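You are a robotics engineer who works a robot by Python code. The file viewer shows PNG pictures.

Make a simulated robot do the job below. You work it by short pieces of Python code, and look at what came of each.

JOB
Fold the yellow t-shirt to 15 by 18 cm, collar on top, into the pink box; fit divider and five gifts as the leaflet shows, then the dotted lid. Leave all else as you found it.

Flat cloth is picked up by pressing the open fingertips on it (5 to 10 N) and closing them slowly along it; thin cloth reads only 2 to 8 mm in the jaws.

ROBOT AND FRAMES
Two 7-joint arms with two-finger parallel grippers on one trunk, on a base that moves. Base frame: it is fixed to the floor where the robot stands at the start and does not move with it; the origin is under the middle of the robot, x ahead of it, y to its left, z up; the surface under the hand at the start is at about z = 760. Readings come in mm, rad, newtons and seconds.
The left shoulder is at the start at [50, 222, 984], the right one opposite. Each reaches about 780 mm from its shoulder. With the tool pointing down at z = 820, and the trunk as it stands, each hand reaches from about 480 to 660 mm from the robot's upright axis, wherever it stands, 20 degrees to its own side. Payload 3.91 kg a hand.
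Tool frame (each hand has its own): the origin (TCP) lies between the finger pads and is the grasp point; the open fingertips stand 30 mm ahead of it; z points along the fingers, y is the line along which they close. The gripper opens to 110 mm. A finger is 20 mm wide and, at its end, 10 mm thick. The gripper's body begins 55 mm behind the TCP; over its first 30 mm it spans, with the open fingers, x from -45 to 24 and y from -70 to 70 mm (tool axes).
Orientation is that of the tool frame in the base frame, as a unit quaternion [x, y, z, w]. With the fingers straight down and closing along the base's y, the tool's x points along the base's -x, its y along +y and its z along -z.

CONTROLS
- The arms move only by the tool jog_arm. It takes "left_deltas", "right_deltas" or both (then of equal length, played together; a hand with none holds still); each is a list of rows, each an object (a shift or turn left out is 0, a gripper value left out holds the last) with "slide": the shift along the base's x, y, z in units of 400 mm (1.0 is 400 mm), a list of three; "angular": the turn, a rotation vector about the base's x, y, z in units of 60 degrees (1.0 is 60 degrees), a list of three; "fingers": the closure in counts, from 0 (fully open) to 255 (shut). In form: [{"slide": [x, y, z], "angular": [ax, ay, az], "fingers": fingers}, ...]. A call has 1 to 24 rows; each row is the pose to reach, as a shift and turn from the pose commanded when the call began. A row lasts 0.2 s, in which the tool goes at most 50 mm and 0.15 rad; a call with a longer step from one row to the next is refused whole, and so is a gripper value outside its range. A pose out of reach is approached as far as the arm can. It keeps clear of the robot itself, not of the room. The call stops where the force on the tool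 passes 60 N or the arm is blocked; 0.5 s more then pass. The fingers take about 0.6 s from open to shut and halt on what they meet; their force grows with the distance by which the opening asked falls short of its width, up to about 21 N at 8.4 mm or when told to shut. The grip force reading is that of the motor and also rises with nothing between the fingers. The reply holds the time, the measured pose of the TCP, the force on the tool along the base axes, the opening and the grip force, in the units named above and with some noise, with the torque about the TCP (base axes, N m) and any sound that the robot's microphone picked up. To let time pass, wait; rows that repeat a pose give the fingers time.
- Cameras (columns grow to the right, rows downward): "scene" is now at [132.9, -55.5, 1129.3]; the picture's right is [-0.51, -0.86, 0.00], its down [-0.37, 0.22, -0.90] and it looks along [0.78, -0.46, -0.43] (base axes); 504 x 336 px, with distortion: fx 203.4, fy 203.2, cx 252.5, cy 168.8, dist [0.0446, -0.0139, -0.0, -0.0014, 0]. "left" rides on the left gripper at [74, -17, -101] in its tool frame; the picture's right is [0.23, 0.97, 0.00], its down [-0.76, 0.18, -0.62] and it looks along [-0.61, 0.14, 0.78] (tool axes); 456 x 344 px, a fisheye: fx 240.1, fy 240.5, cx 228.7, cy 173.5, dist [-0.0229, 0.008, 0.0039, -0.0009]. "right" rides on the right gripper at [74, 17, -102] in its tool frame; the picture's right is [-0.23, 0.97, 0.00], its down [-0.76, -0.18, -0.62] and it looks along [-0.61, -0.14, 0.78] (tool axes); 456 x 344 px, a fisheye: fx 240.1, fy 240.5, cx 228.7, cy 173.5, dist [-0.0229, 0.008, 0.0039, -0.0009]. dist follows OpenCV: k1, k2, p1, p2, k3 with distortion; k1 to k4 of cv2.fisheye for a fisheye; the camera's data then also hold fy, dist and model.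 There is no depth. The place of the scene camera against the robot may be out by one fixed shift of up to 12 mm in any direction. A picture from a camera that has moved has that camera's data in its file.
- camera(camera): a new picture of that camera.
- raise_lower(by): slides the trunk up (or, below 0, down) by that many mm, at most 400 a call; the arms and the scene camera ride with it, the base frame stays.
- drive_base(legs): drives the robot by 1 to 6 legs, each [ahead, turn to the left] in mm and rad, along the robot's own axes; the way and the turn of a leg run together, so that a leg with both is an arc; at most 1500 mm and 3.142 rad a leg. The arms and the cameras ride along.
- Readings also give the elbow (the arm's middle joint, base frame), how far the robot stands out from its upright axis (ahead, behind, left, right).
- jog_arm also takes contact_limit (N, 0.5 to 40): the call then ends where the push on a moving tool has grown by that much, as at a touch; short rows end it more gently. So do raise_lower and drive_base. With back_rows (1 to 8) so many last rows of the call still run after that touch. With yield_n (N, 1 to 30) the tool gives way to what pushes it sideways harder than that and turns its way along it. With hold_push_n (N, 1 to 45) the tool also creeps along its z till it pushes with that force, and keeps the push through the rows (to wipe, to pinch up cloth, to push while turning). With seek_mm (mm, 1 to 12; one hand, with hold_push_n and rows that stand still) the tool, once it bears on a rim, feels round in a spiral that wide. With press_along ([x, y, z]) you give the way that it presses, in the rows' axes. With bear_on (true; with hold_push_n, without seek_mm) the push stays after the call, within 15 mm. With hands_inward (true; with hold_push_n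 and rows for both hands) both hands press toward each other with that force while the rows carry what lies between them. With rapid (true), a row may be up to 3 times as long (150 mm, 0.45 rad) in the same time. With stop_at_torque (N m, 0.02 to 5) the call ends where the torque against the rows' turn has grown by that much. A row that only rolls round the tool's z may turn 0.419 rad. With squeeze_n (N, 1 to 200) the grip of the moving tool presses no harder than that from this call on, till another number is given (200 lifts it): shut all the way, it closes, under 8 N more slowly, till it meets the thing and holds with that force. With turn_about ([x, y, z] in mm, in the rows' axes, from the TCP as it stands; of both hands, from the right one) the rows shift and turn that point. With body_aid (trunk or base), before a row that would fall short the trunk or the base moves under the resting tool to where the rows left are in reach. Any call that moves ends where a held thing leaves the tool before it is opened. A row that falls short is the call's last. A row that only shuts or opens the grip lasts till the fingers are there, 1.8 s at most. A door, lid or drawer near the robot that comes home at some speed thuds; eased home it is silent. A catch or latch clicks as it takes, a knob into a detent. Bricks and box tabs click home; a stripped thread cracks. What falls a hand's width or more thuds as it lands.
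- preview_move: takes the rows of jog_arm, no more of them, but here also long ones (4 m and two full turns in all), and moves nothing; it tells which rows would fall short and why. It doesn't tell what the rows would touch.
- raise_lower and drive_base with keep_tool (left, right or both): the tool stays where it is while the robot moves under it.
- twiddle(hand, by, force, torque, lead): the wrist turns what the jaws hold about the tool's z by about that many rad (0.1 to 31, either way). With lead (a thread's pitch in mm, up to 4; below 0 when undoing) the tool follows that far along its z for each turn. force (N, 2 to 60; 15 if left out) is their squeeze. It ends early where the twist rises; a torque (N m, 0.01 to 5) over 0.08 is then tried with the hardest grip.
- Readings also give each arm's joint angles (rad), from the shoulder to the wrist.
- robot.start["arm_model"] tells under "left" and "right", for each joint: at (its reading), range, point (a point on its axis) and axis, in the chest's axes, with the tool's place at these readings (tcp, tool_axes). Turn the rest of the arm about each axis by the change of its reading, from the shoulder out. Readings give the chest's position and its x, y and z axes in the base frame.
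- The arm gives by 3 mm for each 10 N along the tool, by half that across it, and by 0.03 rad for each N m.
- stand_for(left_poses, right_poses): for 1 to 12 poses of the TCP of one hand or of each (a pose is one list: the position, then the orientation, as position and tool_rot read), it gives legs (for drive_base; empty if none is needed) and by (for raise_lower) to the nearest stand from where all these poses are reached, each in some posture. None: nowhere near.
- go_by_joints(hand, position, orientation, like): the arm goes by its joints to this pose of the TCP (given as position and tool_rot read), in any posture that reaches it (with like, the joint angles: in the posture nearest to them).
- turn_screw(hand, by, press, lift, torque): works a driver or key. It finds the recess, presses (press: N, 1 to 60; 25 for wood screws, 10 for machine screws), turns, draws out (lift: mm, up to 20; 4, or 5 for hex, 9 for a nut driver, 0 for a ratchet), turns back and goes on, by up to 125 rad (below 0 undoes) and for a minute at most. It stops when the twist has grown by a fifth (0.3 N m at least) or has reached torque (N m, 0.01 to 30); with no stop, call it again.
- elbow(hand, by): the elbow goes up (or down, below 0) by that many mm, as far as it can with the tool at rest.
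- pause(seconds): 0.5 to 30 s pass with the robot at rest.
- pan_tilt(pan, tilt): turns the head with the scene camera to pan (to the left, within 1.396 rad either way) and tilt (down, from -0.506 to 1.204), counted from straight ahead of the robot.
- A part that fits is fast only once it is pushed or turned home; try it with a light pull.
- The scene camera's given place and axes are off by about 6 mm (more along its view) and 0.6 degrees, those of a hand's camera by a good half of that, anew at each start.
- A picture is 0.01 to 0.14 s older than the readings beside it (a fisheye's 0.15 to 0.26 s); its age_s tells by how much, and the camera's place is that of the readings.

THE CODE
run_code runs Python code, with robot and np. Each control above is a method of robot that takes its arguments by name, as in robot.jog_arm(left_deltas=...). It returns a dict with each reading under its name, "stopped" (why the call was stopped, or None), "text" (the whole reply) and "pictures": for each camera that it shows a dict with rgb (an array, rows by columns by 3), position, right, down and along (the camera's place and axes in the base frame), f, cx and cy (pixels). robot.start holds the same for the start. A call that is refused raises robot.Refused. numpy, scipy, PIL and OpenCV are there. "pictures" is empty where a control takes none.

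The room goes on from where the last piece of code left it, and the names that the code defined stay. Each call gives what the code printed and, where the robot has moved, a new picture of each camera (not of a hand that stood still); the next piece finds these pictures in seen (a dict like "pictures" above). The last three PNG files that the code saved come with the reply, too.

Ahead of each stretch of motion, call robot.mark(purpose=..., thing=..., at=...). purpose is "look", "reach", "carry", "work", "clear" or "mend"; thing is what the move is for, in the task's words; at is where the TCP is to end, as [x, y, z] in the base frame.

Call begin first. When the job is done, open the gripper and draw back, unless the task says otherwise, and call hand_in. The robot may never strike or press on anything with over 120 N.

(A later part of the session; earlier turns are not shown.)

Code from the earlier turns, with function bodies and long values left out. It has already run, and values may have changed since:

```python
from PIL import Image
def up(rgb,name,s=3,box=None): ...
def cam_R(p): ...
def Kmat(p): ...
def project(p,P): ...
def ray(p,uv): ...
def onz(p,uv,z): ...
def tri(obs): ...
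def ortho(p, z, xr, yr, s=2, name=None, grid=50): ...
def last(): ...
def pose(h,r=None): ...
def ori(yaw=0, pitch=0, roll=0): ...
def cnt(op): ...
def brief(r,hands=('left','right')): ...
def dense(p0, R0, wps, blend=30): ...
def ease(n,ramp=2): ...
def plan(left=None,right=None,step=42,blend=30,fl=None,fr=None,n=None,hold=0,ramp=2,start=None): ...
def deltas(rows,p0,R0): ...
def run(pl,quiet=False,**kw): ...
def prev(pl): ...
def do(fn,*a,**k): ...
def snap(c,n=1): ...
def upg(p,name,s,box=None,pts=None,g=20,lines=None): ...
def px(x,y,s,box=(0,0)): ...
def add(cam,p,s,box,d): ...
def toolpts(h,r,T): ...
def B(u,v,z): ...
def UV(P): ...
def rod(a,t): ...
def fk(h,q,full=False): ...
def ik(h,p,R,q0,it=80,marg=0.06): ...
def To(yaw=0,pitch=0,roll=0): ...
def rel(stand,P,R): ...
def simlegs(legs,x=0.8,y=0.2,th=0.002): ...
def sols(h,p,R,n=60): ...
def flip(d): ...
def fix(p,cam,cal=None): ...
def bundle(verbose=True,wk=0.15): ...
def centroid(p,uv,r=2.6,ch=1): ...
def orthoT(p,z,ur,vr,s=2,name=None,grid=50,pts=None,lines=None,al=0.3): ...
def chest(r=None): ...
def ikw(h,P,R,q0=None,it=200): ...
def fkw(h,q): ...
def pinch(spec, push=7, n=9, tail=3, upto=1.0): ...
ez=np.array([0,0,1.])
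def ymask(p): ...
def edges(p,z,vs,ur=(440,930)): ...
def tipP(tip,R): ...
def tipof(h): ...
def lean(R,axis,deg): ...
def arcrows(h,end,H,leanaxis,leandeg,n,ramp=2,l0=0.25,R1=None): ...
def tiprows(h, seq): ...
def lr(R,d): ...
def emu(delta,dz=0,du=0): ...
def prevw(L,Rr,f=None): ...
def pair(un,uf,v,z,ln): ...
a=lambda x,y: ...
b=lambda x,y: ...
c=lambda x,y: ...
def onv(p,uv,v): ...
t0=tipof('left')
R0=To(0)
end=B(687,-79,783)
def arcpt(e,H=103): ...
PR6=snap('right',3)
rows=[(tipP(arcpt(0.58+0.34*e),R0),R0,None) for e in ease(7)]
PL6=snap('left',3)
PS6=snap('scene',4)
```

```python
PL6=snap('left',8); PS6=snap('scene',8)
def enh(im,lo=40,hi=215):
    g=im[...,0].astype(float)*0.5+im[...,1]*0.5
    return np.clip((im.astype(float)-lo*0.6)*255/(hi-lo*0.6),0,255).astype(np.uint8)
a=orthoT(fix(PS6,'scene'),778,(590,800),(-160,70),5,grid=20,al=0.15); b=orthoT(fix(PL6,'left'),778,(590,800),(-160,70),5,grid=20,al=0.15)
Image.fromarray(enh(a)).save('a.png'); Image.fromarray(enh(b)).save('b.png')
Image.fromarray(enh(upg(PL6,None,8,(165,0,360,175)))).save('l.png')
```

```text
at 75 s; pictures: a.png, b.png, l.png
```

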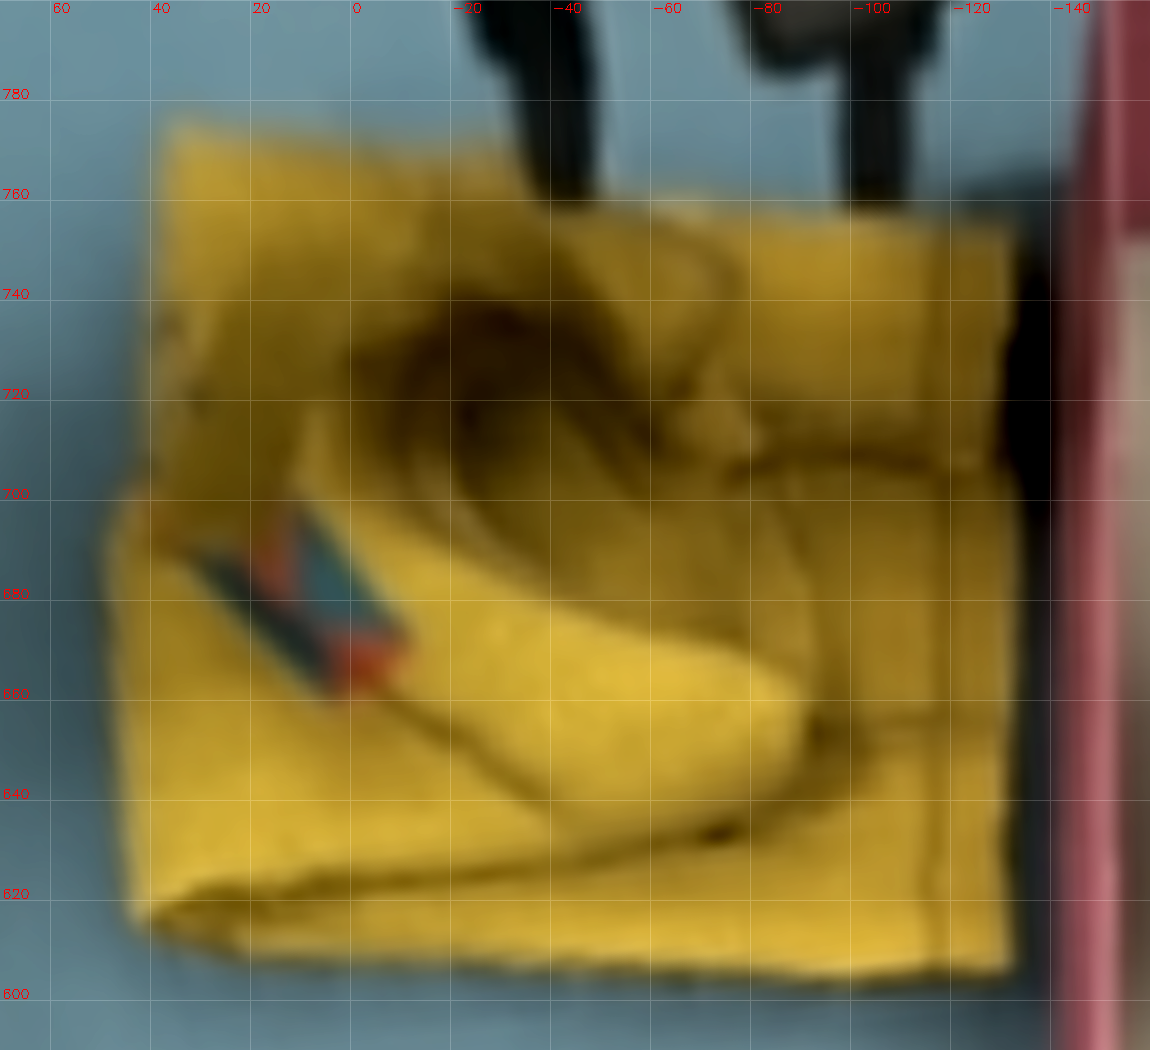

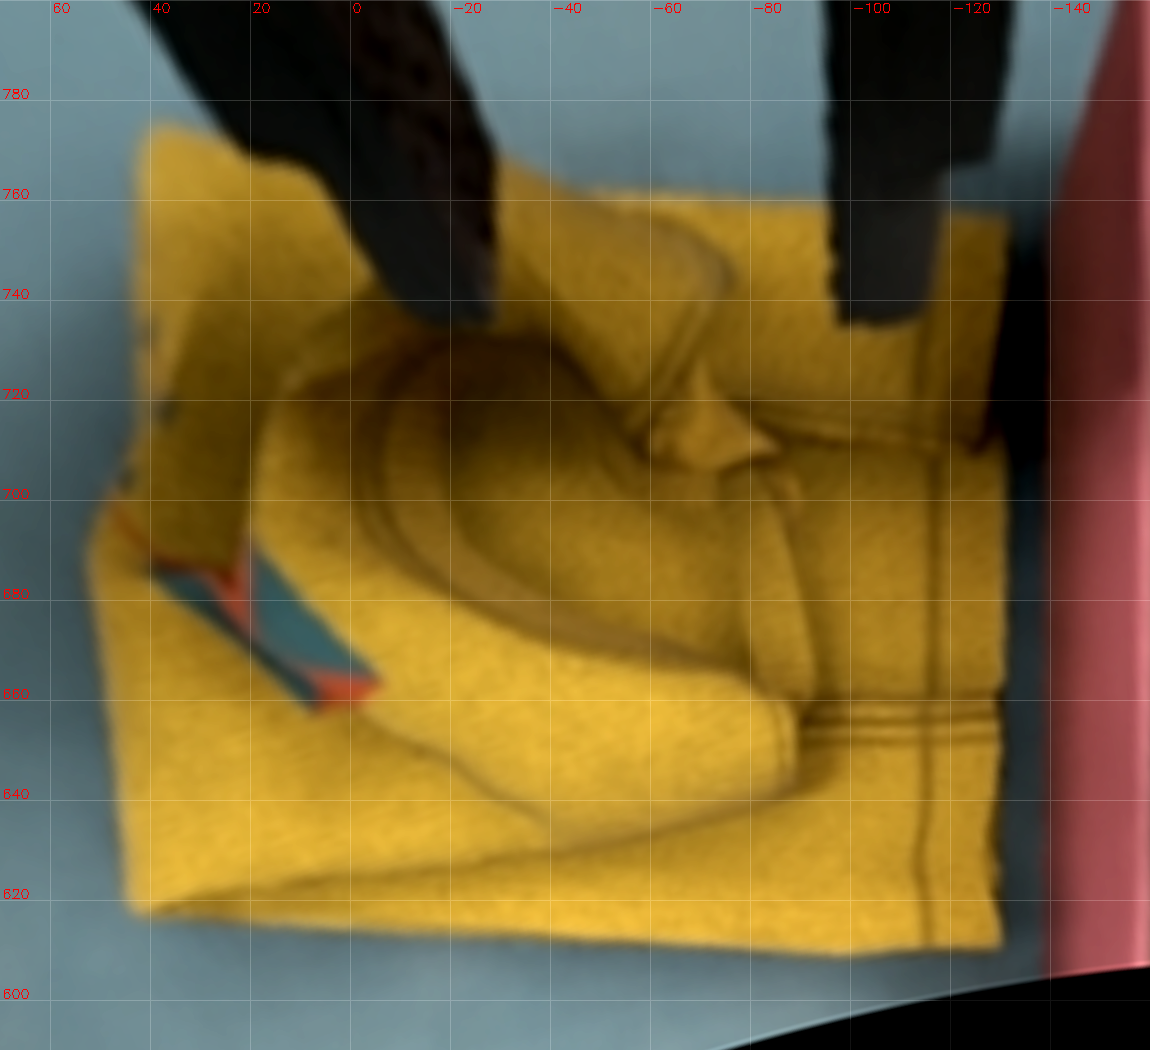

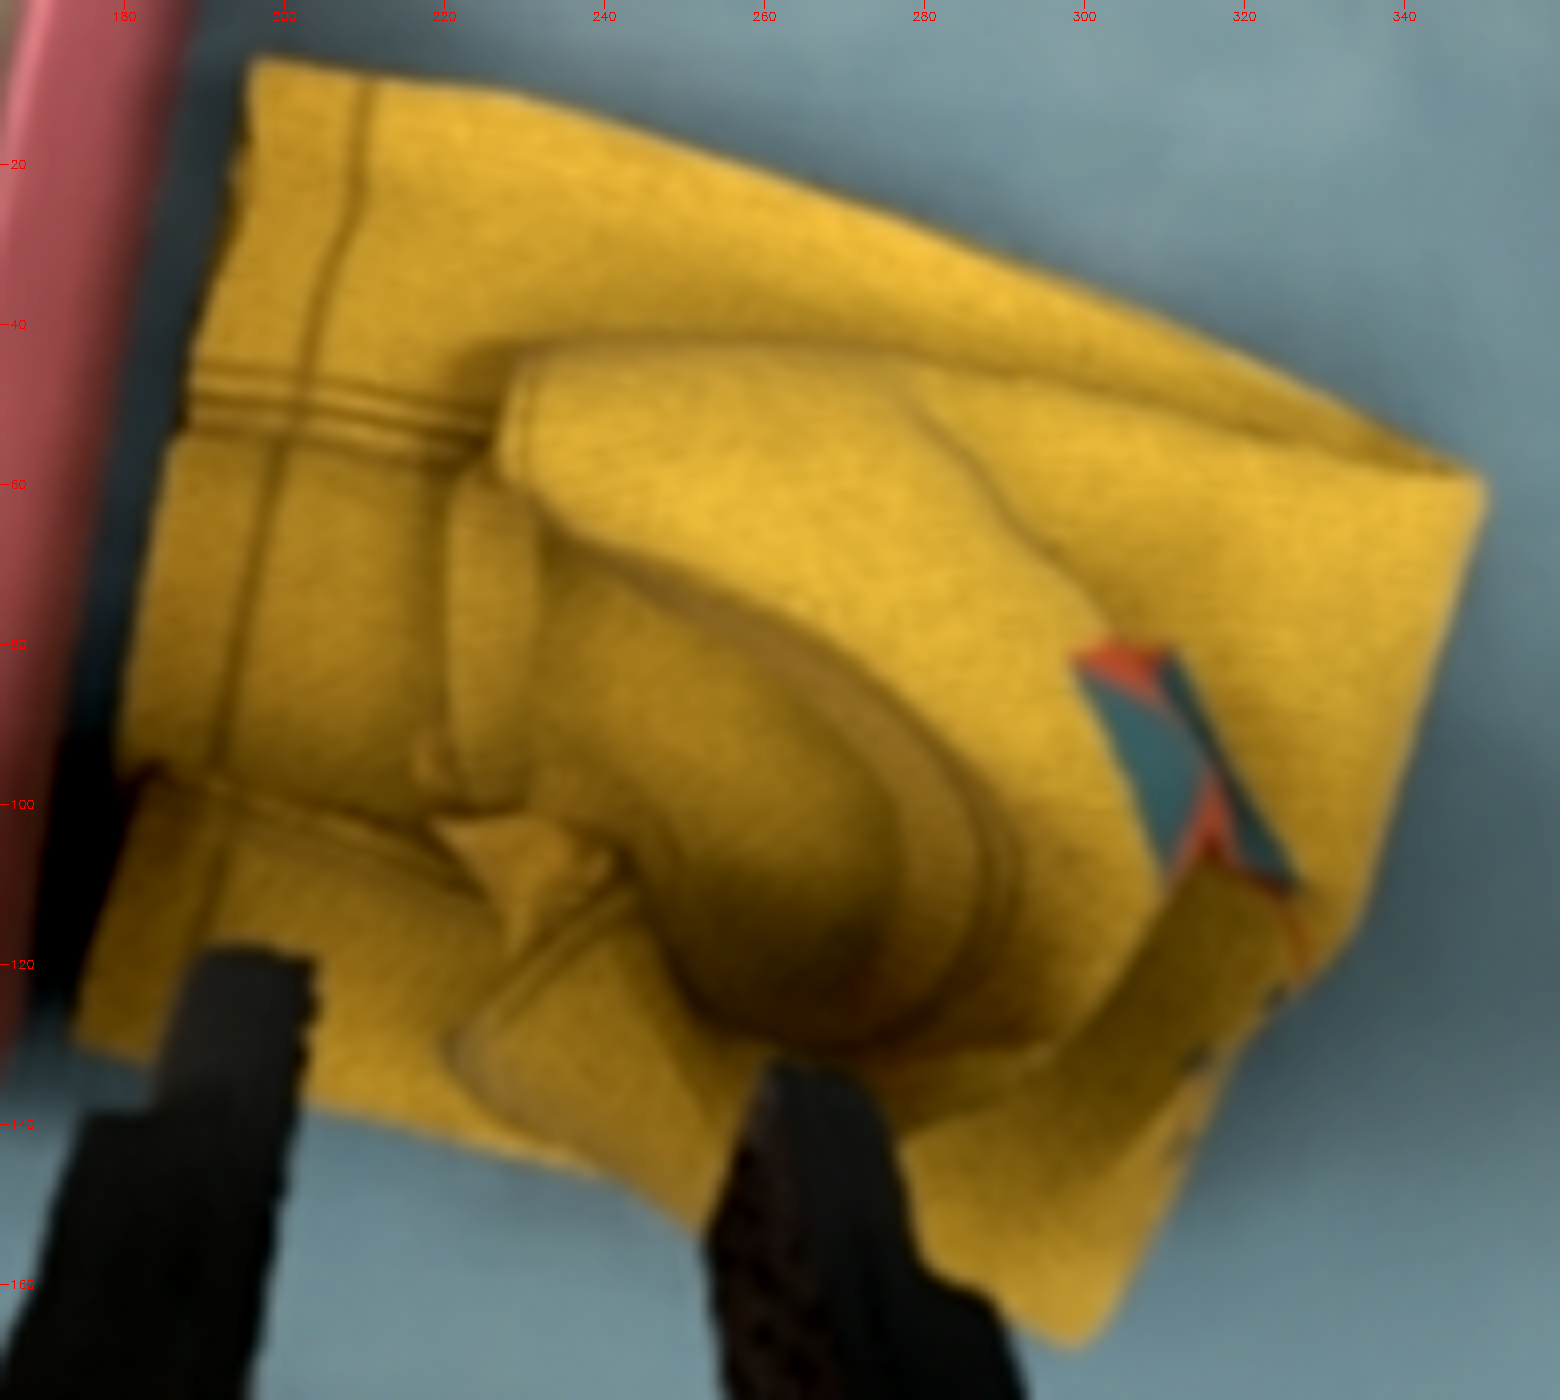

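```python
L=fix(PL6,'left'); Sc=fix(PS6,'scene'); print(UV(L['position']),UV(Sc['position']))
def oo(p,x,y,z=778,u1=800,v1=70,s=5): return (p,project(p,B(u1-y/s,v1-x/s,z))[0])
for nm,a,b in [('kite tip',(412,655),(384,683)),('kite2',(297,485),(250,537)),('kite3',(180,548),(148,568)),('kite4',(330,697),(316,713)),('near sh',(808,700),(797,722)),('far sh',(742,275),(735,272)),('tip',(765,440),(778,447)),('neck',(470,440),(448,440)),('neck2',(610,625),(600,650)),('hem',(1012,972),(1002,947)),('crease n',(132,918),(128,910)),('crease f',(172,122),(150,125)),('mid',(107,540),(87,550)),('back',(812,600),(800,600))]:
    P,e=tri([oo(Sc,*a),oo(L,*b)]); print(nm,UV(P).round(1),e)
```

```text
[ 611.28  -96.29 1030.32] [ 422.17  -98.72 1258.3 ]
kite tip [658.3 -15.5 800. ] [[-0.3, -0.3], [-0.6, -0.7]]
kite2 [679.7   1.5 817.9] [[-0.0, -0.0], [-0.0, -0.0]]
kite3 [680.   29.  797.8] [[-0.1, -0.2], [-0.3, -0.6]]
kite4 [655.1   1.8 789.5] [[-0.1, -0.1], [-0.2, -0.2]]
near sh [653.1 -90.8 792.1] [[-0.4, -0.1], [-1.0, -0.3]]
far sh [745.7 -77.7 777.4] [[-0.2, -0.1], [-0.5, -0.3]]
tip [708.4 -84.5 783.7] [[0.5, 0.1], [1.2, 0.3]]
neck [706.2 -24.5 789.7] [[-0.4, -0.4], [-0.8, -1.2]]
neck2 [665.8 -53.5 795.6] [[-0.1, -0.0], [-0.2, -0.1]]
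hem [ 610.7 -132.8  764.4] [[-0.2, 0.0], [-0.5, -0.0]]
crease n [617.7  44.8 776. ] [[-0.2, -0.2], [-0.4, -0.5]]
crease f [764.5  31.4 793.6] [[-0.0, -0.1], [-0.0, -0.3]]
mid [686.1  45.5 789.4] [[-0.1, -0.2], [-0.2, -0.4]]
back [679.8 -91.2 778.5] [[-0.4, -0.1], [-1.1, -0.3]]
at 75 s; pictures: none, as the robot has not moved
```

```python
robot.mark(purpose='mend',thing='yellow t-shirt: spread the neck and shoulders',at=B(681,-74,809).tolist())
RL=To(-90)
pl=plan(left=[(B(688,-66,865),To(-85)),(B(688,-66,809),RL)],fl=255,blend=20)
pv=prev(pl); assert 'every row' in pv['text']
r=run(pl); print(UV(tipof('left')))
PL6=snap('left',3); Image.fromarray(enh(upg(PL6,None,3))).save('l0.png')
r=run({'left':tiprows('left',[(-1,-1,0,10),(-2,-2,0,20),(-3,-3,0,30),(-4,-4,0,40),(-5,-5,0,50),(-6,-6,0,60),(-7,-8,0,70),(-7,-8,0,70)])})
PL6=snap('left',3); Image.fromarray(enh(upg(PL6,None,3))).save('l.png'); PS6=snap('scene',4); upg(PS6,'s.png',9,(160,130,310,250))
```

```text
16 rows; every row is in reach
t 78.5 stopped: None
left [656.4, -217.4, 808.1] z [0.003, 0.002, -1.0] y [0.975, -0.223, 0.002] F [0.1, 0.1, 1.0] op 0.0 g 16.3 q [1.183, 0.394, -1.644, 1.656, 1.187, -1.391, -0.253] el [629.0, 63.0, 1058.0]
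  | left joints allow a turn about the tool's z of: [2.793, -4.014]
base [251.9, -178.4, -0.229] chest [253.3, -175.6, 1165.6]
[688.39 -65.88 778.1 ]
t 80.1 stopped: None
left [647.5, -223.2, 808.6] z [0.004, -0.005, -1.0] y [0.975, -0.222, 0.005] F [0.5, 1.6, 0.1] op 69.9 g 0.0 q [1.196, 0.382, -1.663, 1.679, 1.189, -1.379, -0.216] el [630.0, 60.0, 1059.0]
  | left joints allow a turn about the tool's z of: [2.793, -4.014]
base [251.9, -178.4, -0.229] chest [253.3, -175.6, 1164.8]
at 80 s; pictures: scene, left, l0.png, l.png, s.png
```

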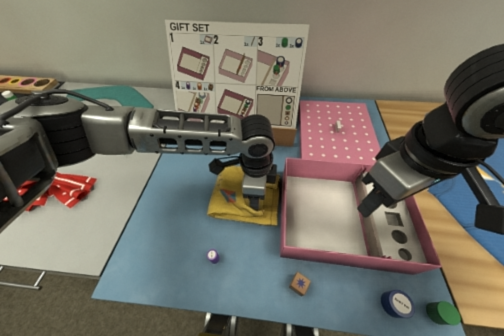

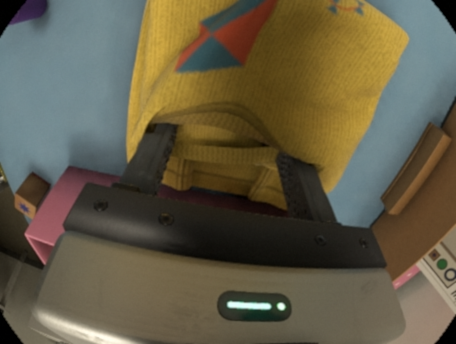

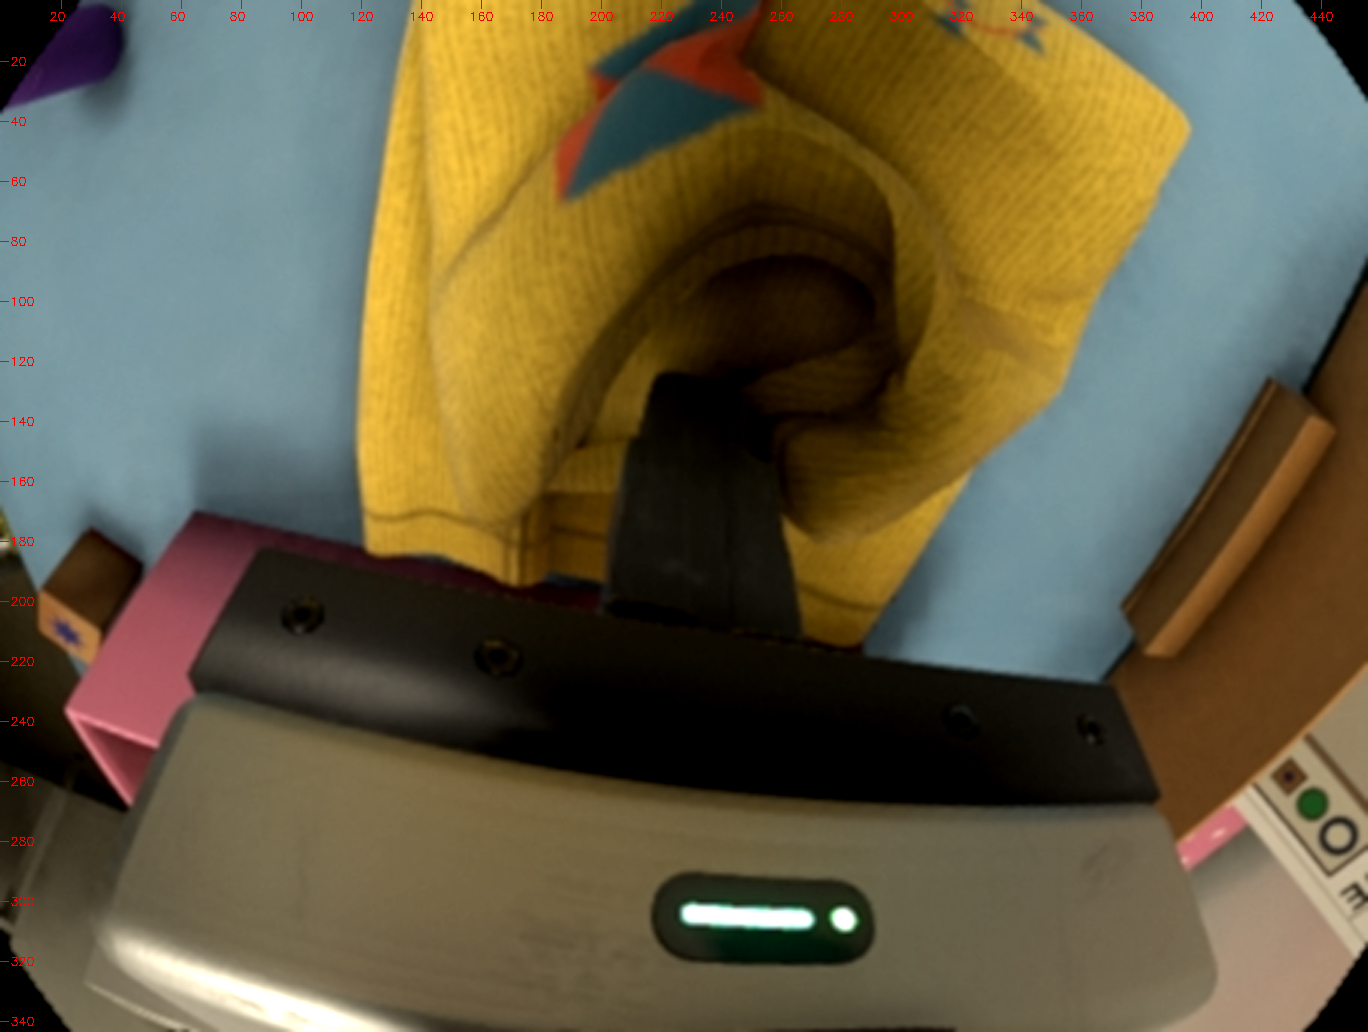

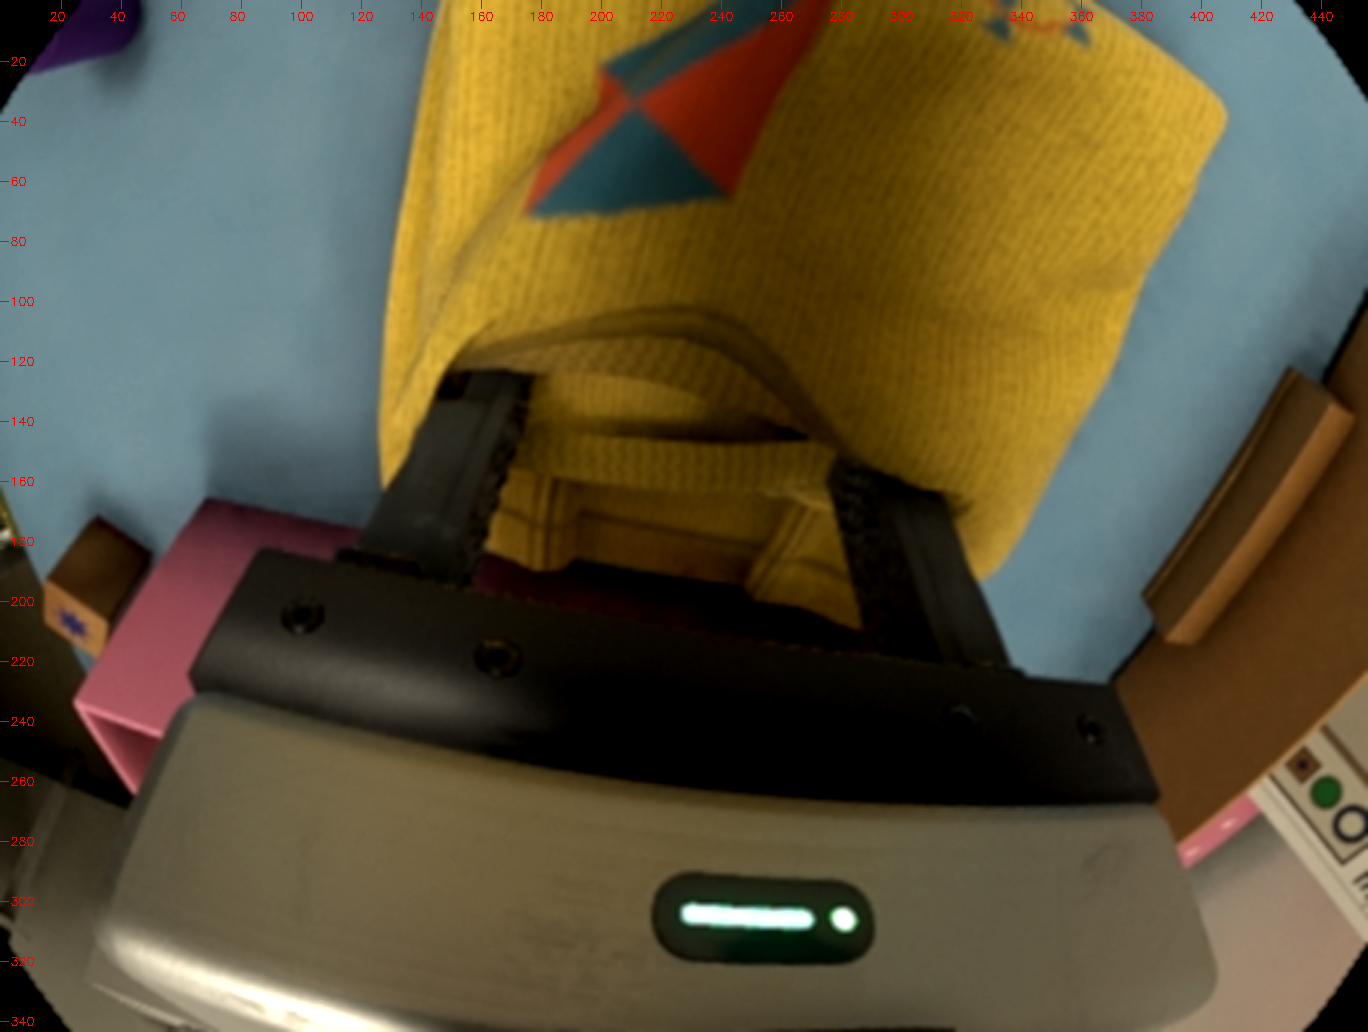

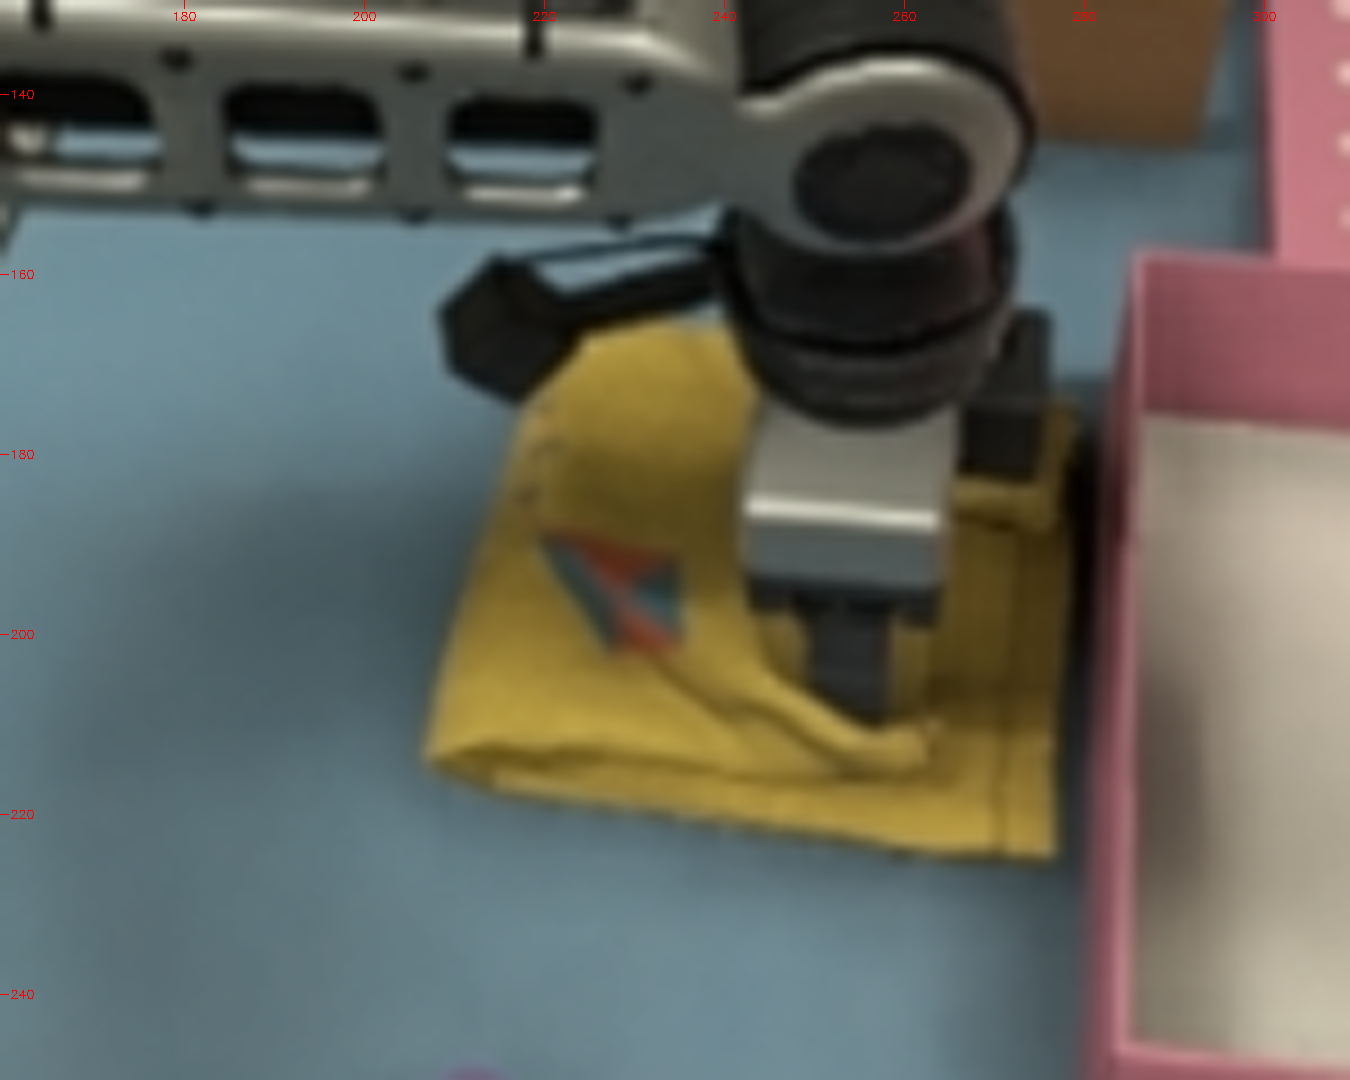

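```python
r=run({'left':tiprows('left',[(0,-2,0,78),(0,-6,0,86),(0,-12,0,86),(0,-18,0,86),(0,-23,0,86)])})
print(UV(tipof('left')))
PL6=snap('left',3); Image.fromarray(enh(upg(PL6,None,3))).save('l.png'); PS6=snap('scene',4); upg(PS6,'s.png',9,(160,130,310,250))
```

```text
t 81.4 stopped: None
left [642.8, -245.8, 808.3] z [0.004, -0.005, -1.0] y [0.975, -0.222, 0.005] F [0.9, 2.0, -0.4] op 85.3 g 0.0 q [1.19, 0.309, -1.658, 1.623, 1.189, -1.391, -0.199] el [630.0, 38.0, 1056.0]
  | left joints allow a turn about the tool's z of: [2.793, -3.84]
base [251.9, -178.5, -0.229] chest [253.4, -175.6, 1164.8]
[681.51 -96.8  778.3 ]
at 81 s; pictures: scene, left, l.png, s.png
```

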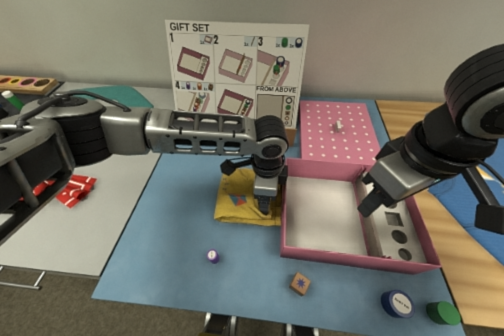

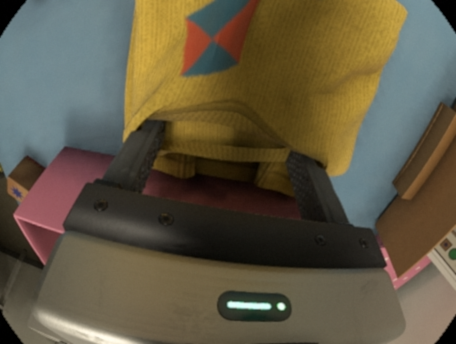

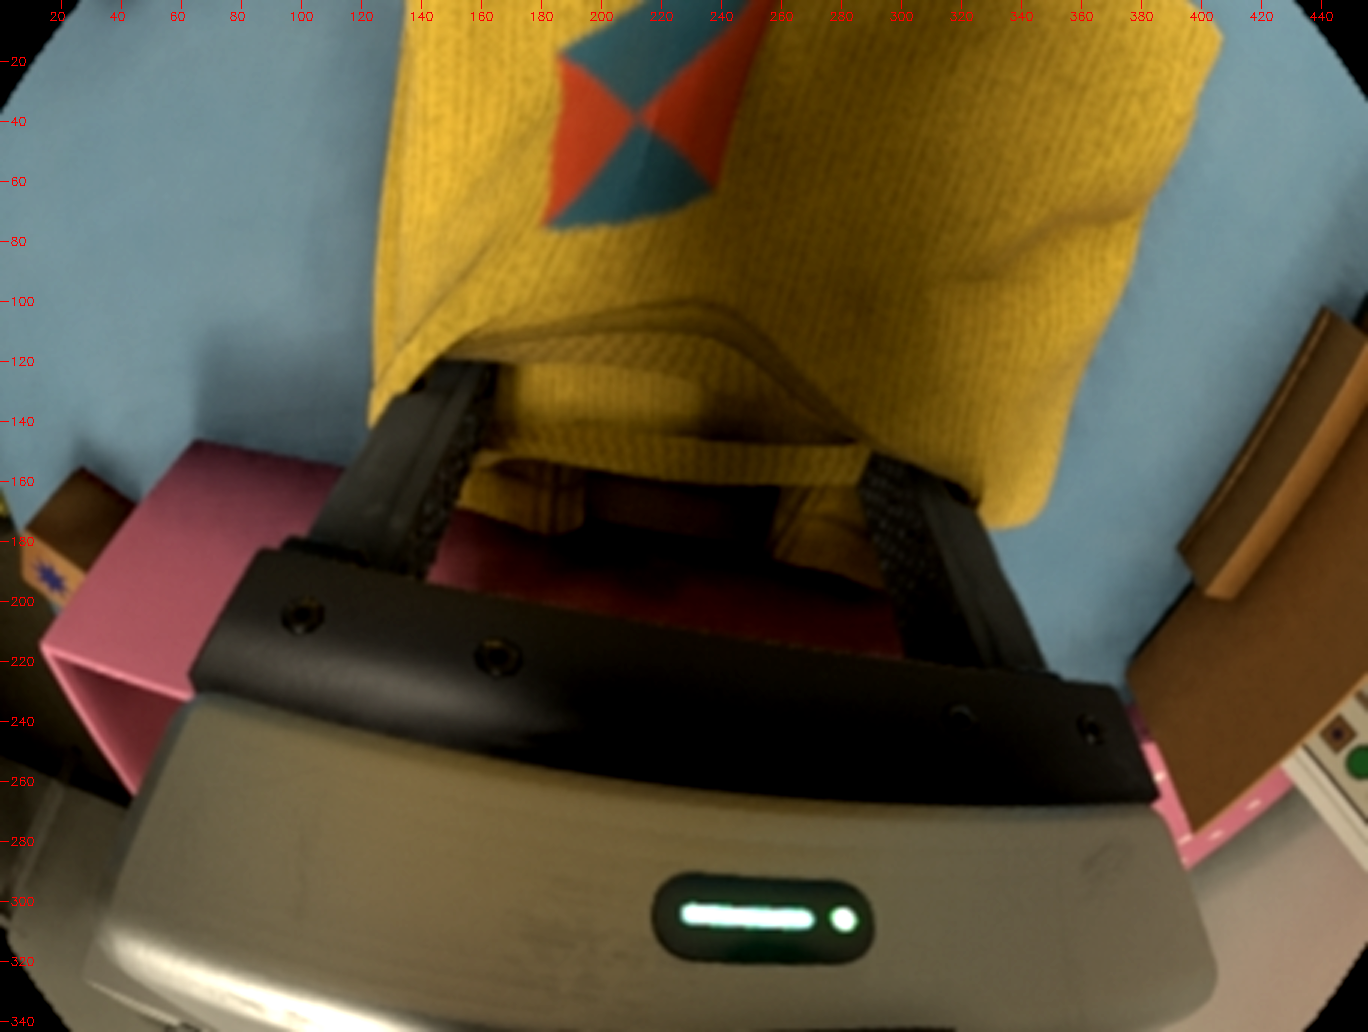

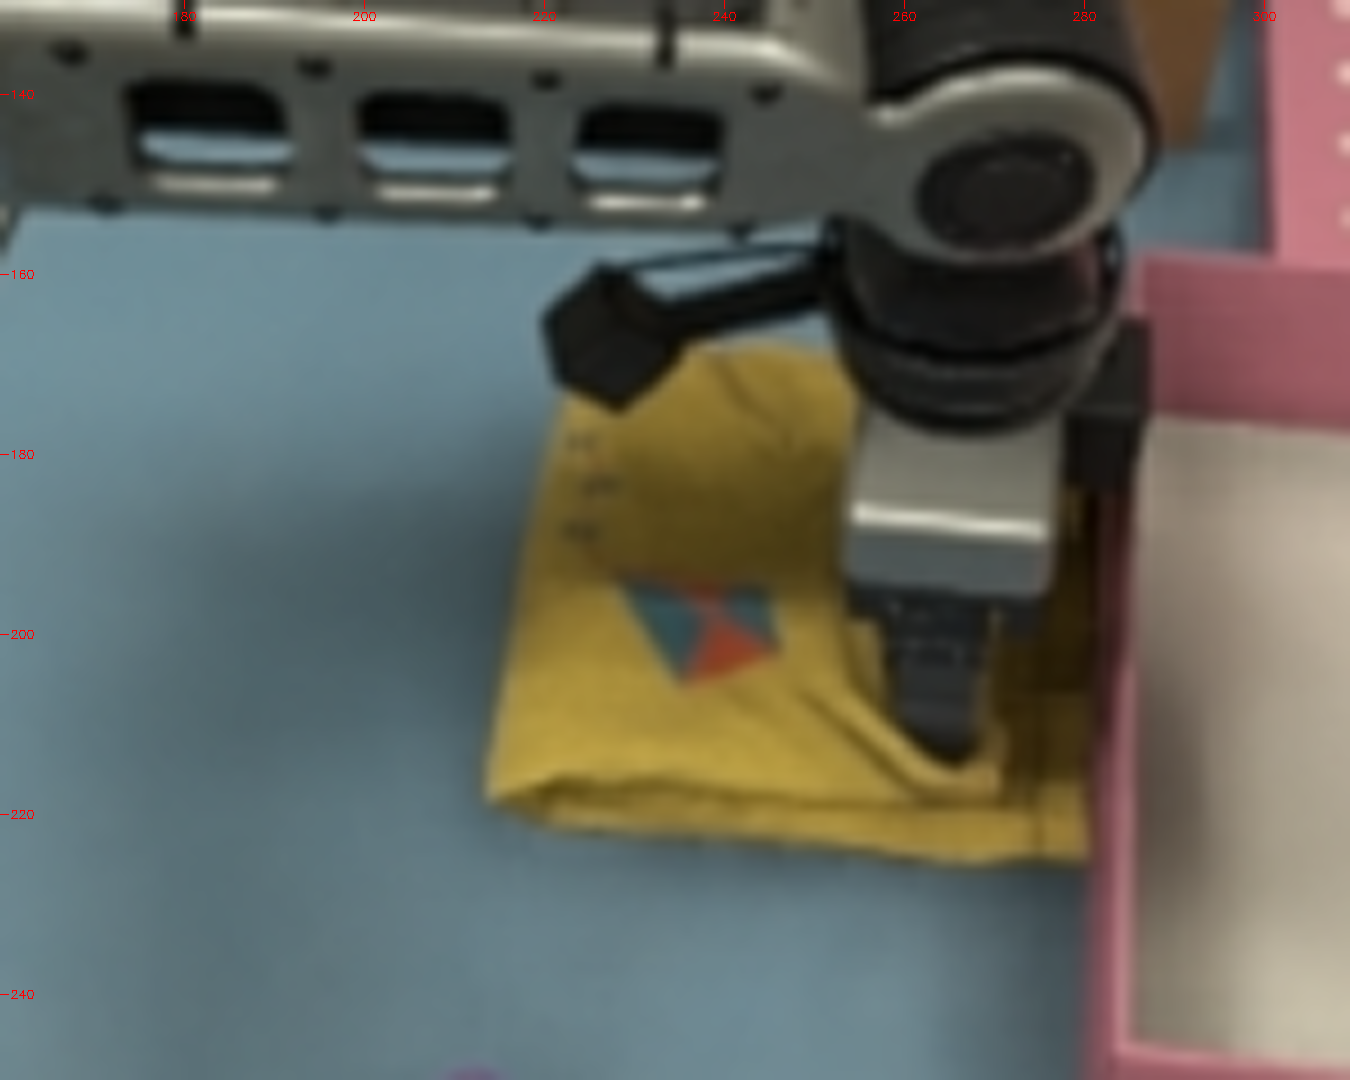

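```python
robot.mark(purpose='clear',thing='yellow t-shirt',at=B(700,40,915).tolist())
r=run({'left':tiprows('left',[(0,0,0,76),(0,-1,1,66),(0,-3,5,60),(0,-4,16,56),(0,0,38,56),(2,14,64,56),(6,42,88,56),(11,78,102,56),(16,112,107,56),(19,135,107,56)])})
print(UV(tipof('left')))
PL6=snap('left',5); Image.fromarray(enh(upg(PL6,None,3))).save('l.png'); PS6=snap('scene',6); upg(PS6,'s.png',9,(160,130,310,250))
a=orthoT(fix(PS6,'scene'),778,(590,800),(-160,70),4,grid=20,al=0.15); b=orthoT(fix(PL6,'left'),778,(590,800),(-160,70),4,grid=20,al=0.15)
Image.fromarray(enh(np.concatenate([a,b],1))).save('a.png')
```

```text
t 84.2 stopped: None
left [691.1, -118.0, 915.5] z [0.005, -0.006, -1.0] y [0.975, -0.223, 0.006] F [0.1, -1.5, 0.1] op 55.4 g 0.0 q [1.358, 0.754, -1.511, 1.902, 1.395, -1.532, -0.419] el [616.0, 162.0, 1118.0]
  | left joints allow a turn about the tool's z of: [2.618, -3.491]
base [251.9, -178.5, -0.229] chest [253.3, -175.6, 1165.4]
[700.22  38.51 885.5 ]
at 84 s; pictures: scene, left, l.png, s.png, a.png
```

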